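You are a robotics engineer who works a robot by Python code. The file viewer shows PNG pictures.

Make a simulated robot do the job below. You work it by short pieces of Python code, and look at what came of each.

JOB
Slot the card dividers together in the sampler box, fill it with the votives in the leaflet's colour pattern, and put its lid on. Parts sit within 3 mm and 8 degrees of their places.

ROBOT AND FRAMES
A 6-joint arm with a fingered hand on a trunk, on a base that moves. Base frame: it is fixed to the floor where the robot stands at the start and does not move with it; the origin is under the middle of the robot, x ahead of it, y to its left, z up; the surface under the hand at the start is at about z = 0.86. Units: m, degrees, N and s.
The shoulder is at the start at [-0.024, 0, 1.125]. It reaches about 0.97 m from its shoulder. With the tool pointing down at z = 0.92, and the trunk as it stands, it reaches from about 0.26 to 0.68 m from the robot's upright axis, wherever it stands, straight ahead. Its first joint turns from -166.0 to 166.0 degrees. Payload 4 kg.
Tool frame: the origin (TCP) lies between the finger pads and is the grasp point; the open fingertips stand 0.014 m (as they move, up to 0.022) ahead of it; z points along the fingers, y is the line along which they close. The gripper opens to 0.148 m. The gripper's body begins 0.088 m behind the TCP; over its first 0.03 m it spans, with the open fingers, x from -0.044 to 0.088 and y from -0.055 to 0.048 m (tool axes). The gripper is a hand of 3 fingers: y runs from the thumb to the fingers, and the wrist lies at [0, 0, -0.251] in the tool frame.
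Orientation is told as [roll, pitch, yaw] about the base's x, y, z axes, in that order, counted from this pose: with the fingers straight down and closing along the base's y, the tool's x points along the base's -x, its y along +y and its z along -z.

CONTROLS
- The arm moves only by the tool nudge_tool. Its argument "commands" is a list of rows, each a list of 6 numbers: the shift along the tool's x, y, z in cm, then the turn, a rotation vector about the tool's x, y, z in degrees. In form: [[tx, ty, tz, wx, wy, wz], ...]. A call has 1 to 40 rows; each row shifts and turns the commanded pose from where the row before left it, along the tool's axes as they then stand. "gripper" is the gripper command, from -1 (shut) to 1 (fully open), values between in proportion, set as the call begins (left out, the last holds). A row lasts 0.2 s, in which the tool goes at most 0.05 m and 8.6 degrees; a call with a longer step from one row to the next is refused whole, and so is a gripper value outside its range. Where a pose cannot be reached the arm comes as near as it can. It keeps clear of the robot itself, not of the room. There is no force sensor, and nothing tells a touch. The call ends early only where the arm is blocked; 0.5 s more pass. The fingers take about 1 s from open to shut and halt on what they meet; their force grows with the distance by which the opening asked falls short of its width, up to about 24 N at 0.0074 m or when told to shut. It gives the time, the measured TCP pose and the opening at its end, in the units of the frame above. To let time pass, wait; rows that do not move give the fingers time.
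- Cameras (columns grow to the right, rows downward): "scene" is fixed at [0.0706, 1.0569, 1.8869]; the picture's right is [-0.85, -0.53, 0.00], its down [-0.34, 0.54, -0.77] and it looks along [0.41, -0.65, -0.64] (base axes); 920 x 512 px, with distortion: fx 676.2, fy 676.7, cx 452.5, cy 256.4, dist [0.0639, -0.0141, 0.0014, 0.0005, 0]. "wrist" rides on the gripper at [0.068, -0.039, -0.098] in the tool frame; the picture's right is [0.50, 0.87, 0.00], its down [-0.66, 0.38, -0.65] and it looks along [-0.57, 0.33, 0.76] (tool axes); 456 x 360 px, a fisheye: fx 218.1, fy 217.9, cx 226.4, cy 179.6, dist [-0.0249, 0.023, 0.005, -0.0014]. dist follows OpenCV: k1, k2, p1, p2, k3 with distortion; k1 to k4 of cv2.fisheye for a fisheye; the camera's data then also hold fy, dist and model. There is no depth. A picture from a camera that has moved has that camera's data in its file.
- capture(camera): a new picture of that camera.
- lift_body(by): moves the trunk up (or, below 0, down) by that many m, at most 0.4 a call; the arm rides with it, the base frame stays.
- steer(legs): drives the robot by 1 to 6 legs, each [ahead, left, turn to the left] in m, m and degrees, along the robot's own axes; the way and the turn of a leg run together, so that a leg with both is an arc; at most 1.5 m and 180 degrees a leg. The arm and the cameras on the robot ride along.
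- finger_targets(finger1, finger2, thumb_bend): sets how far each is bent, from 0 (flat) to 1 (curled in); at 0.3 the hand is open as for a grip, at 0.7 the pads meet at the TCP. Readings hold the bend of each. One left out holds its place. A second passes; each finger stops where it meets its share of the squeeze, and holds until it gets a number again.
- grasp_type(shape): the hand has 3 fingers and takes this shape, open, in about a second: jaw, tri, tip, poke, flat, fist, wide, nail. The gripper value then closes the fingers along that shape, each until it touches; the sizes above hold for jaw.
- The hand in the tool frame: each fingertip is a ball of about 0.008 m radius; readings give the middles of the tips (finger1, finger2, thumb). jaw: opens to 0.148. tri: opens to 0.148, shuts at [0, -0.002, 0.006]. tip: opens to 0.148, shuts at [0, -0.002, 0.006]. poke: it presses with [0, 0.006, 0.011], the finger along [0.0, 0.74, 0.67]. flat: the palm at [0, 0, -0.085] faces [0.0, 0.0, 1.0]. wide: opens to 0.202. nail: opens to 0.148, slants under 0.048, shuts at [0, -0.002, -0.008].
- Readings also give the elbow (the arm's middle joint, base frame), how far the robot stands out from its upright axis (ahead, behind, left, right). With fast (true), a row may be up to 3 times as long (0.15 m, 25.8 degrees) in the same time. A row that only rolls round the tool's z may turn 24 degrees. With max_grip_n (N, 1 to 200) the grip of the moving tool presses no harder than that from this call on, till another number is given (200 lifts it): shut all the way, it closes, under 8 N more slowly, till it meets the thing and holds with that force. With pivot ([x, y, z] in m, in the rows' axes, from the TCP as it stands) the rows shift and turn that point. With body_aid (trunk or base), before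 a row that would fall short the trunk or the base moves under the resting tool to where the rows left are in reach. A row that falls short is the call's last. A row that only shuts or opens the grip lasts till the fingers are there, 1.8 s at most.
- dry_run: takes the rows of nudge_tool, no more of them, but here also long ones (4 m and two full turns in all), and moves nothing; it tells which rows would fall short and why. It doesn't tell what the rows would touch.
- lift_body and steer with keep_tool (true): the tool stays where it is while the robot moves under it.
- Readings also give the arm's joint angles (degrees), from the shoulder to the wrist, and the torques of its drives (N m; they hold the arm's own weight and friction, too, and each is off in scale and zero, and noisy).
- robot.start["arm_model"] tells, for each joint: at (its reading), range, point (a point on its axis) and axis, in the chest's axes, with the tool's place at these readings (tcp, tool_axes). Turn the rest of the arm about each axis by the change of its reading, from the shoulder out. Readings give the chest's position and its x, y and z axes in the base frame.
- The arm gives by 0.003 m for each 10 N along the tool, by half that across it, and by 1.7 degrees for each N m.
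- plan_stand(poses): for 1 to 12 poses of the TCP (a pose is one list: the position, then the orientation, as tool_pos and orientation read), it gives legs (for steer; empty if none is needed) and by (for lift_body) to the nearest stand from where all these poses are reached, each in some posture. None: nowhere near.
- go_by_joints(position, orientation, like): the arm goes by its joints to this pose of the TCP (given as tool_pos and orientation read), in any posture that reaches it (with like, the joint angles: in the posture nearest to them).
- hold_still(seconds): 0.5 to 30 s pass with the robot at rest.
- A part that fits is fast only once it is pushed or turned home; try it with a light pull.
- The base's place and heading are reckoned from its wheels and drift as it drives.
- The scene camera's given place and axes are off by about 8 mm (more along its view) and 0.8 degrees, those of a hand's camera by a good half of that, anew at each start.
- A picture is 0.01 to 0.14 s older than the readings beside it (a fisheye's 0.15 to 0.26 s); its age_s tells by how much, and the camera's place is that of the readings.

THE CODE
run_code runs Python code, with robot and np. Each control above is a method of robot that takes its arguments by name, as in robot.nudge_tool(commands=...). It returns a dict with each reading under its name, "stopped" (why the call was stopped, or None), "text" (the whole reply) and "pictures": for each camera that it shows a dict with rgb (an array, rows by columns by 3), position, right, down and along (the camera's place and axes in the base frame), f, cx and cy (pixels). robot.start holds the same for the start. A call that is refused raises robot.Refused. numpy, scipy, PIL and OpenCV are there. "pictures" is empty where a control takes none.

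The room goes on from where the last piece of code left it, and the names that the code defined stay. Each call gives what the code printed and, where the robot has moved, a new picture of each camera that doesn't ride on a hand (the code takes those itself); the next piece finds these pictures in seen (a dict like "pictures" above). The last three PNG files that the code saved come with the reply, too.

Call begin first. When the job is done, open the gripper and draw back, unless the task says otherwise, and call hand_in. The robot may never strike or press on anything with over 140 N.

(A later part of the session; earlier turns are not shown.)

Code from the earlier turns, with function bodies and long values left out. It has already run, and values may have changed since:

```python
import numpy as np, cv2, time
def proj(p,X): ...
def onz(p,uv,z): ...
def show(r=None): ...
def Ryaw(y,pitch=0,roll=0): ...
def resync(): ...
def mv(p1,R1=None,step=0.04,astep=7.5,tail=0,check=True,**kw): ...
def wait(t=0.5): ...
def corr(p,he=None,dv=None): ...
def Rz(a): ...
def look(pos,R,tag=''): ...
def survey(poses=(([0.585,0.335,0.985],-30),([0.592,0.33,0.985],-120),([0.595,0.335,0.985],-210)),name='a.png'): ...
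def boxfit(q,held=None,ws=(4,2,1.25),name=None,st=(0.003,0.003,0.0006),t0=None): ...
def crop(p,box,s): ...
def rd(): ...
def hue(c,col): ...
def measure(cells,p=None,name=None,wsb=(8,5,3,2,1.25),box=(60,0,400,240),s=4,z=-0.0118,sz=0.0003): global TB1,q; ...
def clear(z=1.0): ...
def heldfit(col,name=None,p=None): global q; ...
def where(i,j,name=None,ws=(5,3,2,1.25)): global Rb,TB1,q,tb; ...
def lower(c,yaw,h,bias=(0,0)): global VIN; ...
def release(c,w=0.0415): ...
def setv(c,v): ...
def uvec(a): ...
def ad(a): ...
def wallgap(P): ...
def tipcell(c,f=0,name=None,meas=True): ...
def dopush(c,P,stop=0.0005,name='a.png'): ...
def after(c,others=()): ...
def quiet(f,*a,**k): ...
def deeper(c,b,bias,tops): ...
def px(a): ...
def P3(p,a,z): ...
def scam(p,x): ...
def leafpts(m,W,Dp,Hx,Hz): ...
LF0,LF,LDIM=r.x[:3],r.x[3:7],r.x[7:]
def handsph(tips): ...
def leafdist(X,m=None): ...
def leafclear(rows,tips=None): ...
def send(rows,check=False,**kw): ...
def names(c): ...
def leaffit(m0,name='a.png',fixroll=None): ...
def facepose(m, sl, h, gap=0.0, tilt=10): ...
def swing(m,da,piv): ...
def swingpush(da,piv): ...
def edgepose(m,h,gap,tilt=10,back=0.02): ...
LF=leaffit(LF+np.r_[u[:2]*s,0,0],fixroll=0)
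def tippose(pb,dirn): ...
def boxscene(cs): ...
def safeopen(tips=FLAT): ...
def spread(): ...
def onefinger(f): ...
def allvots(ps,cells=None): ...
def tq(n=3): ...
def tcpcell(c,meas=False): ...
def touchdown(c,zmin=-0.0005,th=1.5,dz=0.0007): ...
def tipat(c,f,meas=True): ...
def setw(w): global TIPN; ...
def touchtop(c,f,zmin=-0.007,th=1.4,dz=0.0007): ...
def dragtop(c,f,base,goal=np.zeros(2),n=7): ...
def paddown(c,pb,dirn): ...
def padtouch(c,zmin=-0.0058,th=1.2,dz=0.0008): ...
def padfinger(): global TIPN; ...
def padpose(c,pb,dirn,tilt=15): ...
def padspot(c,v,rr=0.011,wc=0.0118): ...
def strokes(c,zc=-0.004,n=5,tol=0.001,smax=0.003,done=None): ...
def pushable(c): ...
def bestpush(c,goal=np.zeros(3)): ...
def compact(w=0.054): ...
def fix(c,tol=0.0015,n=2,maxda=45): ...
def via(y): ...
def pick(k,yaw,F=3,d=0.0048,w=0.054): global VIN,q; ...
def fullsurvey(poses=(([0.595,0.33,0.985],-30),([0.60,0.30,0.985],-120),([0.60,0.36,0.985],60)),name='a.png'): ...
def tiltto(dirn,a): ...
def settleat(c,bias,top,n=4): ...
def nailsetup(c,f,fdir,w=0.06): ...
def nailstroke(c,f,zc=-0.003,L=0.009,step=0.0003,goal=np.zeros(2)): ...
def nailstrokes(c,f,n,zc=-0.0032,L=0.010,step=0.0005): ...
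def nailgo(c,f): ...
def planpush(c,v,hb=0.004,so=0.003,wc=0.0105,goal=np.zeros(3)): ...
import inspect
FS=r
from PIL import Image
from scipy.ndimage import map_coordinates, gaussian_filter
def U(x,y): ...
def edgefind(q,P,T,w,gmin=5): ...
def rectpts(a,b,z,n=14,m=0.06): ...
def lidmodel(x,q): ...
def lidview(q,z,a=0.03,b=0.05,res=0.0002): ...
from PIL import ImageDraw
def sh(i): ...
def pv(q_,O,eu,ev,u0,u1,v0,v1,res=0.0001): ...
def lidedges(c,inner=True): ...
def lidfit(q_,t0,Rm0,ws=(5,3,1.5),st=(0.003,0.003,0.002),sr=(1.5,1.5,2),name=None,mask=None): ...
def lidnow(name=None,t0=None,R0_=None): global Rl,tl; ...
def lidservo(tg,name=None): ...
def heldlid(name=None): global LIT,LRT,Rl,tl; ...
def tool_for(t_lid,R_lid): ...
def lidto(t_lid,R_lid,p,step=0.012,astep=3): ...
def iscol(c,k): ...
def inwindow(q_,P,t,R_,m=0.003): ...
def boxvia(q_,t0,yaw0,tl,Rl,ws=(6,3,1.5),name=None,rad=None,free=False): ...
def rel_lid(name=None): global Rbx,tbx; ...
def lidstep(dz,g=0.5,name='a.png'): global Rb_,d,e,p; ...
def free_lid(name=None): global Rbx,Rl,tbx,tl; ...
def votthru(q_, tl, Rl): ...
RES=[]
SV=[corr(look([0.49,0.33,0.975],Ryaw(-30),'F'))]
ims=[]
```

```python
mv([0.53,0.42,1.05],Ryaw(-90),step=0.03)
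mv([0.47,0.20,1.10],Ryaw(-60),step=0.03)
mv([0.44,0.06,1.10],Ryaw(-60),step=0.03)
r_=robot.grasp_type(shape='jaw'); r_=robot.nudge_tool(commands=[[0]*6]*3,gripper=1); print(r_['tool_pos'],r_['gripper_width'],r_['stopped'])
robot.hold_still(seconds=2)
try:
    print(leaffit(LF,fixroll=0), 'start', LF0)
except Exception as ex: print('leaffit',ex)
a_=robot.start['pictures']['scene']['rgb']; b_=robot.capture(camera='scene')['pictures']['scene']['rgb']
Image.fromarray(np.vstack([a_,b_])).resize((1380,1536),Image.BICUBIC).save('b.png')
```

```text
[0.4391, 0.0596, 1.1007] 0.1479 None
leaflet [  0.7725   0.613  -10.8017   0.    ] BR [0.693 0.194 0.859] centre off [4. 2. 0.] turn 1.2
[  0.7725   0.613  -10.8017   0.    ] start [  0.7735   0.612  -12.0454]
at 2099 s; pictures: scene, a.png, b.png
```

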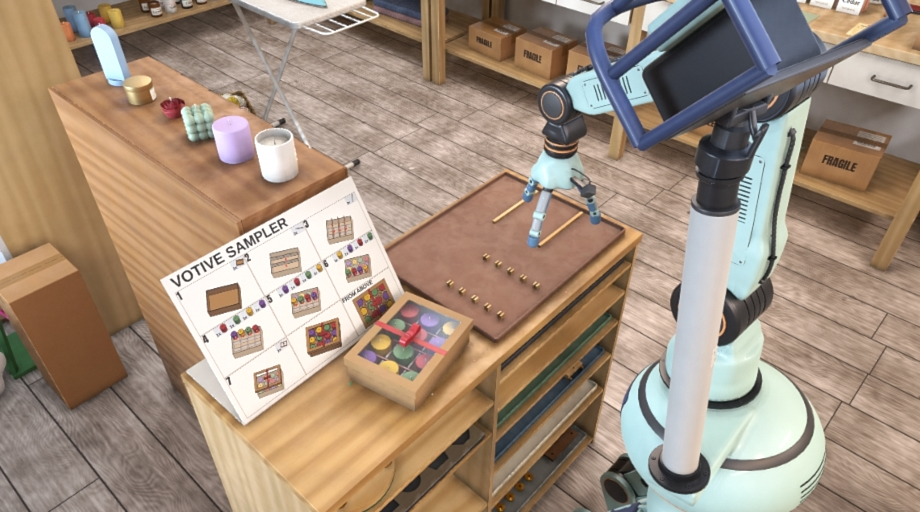

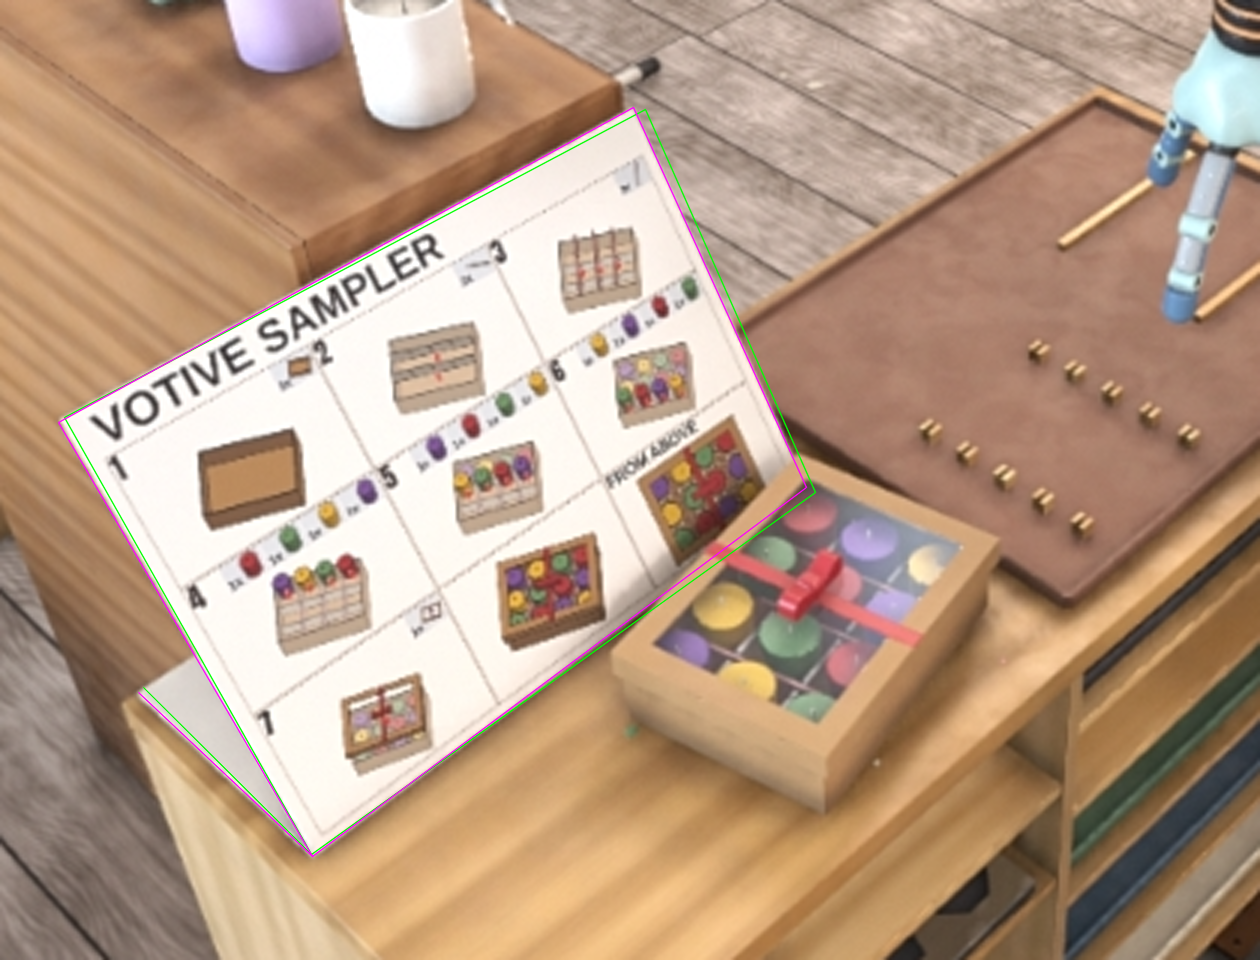

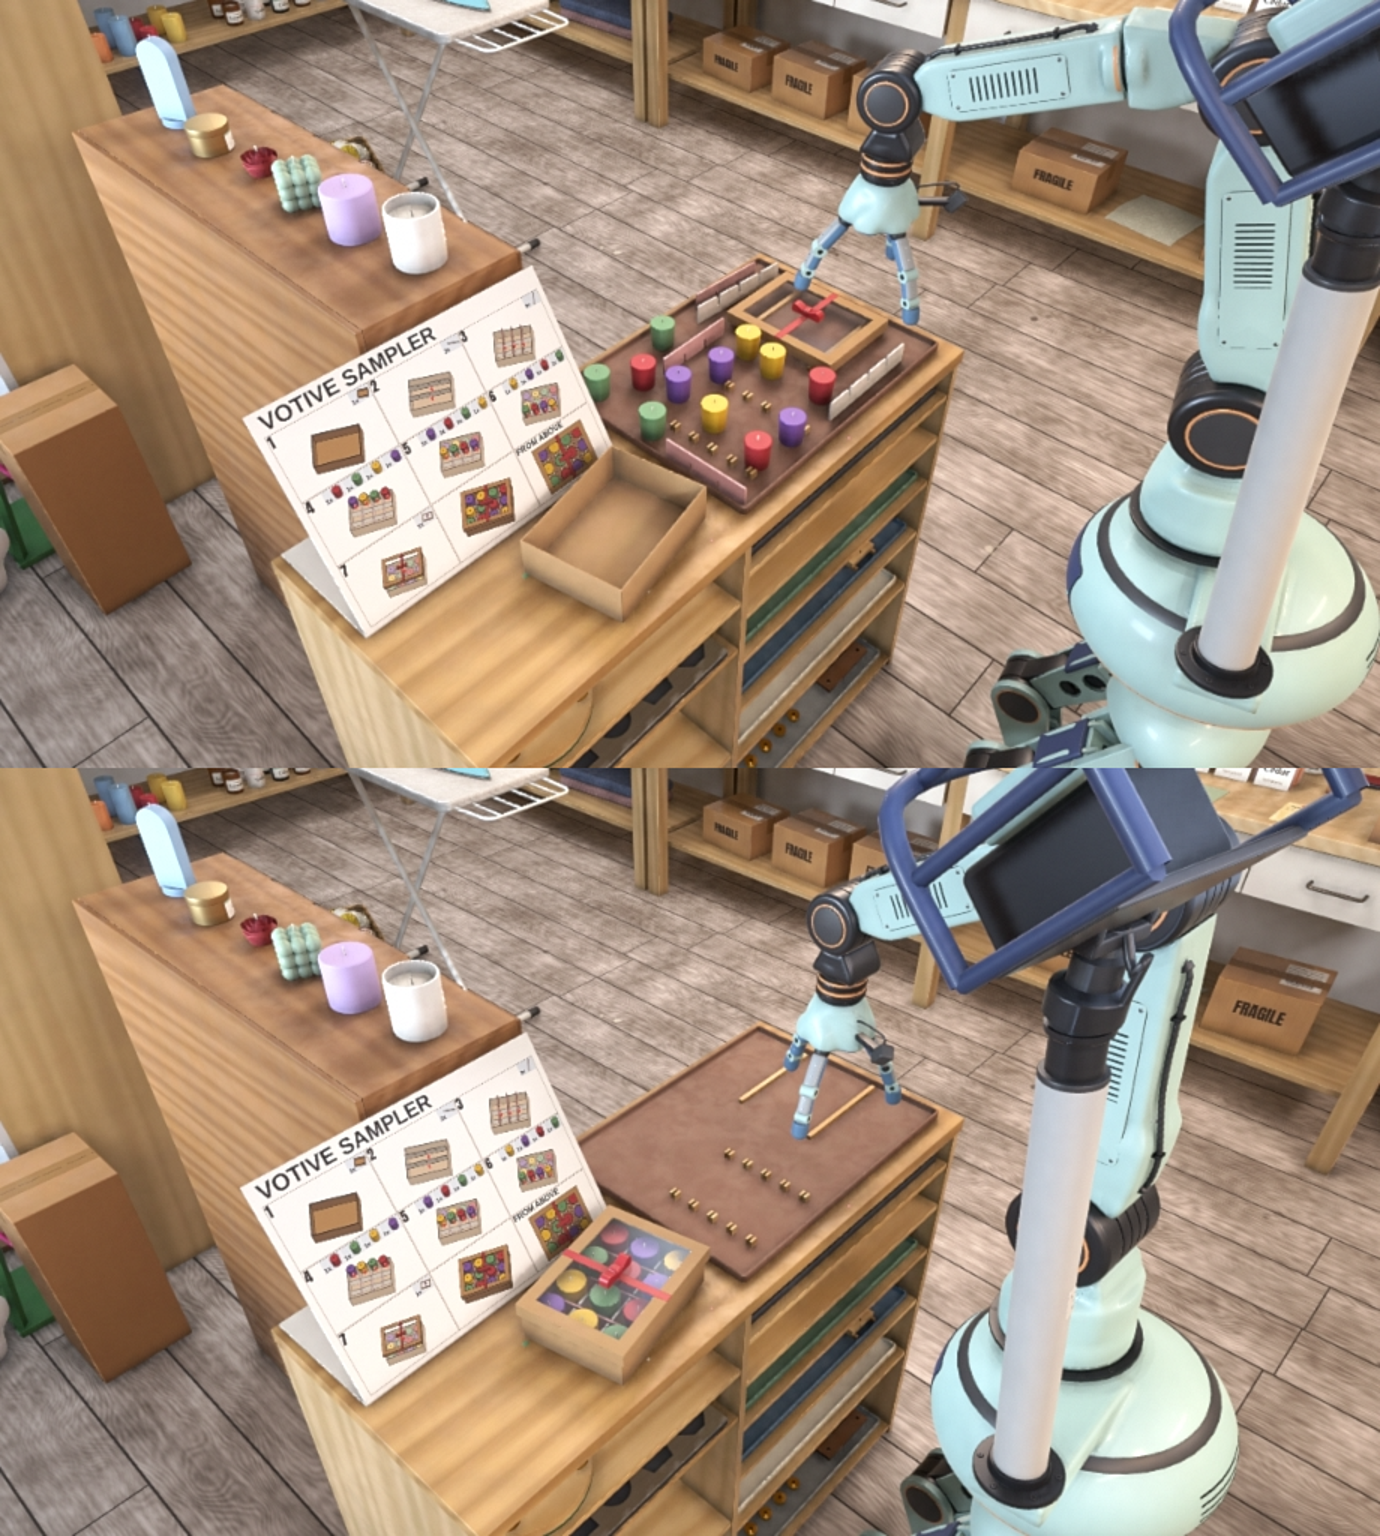

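```python
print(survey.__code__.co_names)
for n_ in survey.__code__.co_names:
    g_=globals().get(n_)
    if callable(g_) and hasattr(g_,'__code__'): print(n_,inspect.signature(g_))
for n_ in ['H','LD','SD','FD']:
    print(n_, str(globals().get(n_))[:300])
```

```text
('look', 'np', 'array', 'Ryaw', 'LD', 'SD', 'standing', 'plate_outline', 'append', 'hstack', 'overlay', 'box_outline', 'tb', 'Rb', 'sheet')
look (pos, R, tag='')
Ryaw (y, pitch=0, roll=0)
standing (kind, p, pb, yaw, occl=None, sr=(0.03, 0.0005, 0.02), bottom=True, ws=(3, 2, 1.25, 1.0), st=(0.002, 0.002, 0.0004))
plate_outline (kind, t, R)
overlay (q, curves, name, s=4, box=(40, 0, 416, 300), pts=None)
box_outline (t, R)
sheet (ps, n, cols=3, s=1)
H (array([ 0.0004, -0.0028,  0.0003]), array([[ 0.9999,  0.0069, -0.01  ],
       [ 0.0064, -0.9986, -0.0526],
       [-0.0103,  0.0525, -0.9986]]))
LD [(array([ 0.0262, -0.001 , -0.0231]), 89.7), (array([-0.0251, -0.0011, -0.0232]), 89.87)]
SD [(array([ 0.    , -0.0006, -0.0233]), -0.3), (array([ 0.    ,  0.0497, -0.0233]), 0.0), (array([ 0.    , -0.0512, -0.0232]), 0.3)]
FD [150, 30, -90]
at 2099 s; pictures: none, as the robot has not moved
```

```python
out={}
for q_ in FS:
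    t_,R_,_=quiet(boxfit,q_)
    for nm,ax,c0,half in [('long far',0,0.025,0.09),('long near',0,-0.025,0.09),('short left',1,0.05,0.066),('short mid',1,0.0,0.066),('short right',1,-0.05,0.066)]:
        cam=R_.T@(q_['position']-t_)
        if abs(cam[ax]-c0)>0.06: continue
        vals=[]
        for s_ in np.linspace(-half,half,25):
            us=np.arange(-0.004,0.00401,0.0001); L_=np.zeros((len(us),3)); L_[:,ax]=c0+us; L_[:,1-ax]=s_; L_[:,2]=-0.0232
            uv=proj(q_,L_@R_.T+t_)
            if uv[:,1].min()<2: continue
            rgb=np.stack([map_coordinates(q_['rgb'][...,c].astype(float),[uv[:,1],uv[:,0]],order=1) for c in range(3)],1)
            g_=rgb.min(1); j=g_.argmax()
            if g_[j]-max(g_[0],g_[-1])<25: continue
            w_=np.clip(g_-(g_[j]+max(g_[0],g_[-1]))/2,0,None); vals.append((s_,(w_*us).sum()/w_.sum()))
        if len(vals)>5:
            vals=np.array(vals); out.setdefault(nm,[]).append((round(float(np.median(vals[:,1]))*1000,1),round(float(np.degrees(np.polyfit(vals[:,0],vals[:,1],1)[0])),1),len(vals)))
for k in out: print(k,'(offset mm, turn deg, n):',out[k])
```

```text
box [0.5984 0.331  0.9188] [0.   0.02 0.11] 132 0.19 [0.11 0.12 0.15 0.06 0.06 0.09]
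box [0.6001 0.3295 0.9188] [ 0.02 -0.01 -0.07] 142 0.18 [0.09 0.26 0.17 0.06 0.06 0.09]
box [0.5962 0.3289 0.9197] [-0.01  0.    0.18] 124 0.17 [0.09 0.25 0.18 0.06 0.06 0.09]
long near (offset mm, turn deg, n): [(-0.5, 0.1, 18), (-0.3, 0.1, 18), (0.1, 0.5, 19)]
short left (offset mm, turn deg, n): [(-0.4, 1.1, 13), (-0.8, 1.4, 22)]
short mid (offset mm, turn deg, n): [(-0.3, 0.4, 24), (-0.7, 0.6, 14), (0.4, 0.3, 14)]
short right (offset mm, turn deg, n): [(-0.3, 0.4, 16), (0.3, 0.3, 22)]
long far (offset mm, turn deg, n): [(0.1, 0.5, 19), (0.7, 0.7, 19)]
at 2099 s; pictures: none, as the robot has not moved
```

Request:
hand_in()

```text
Handed in.
```

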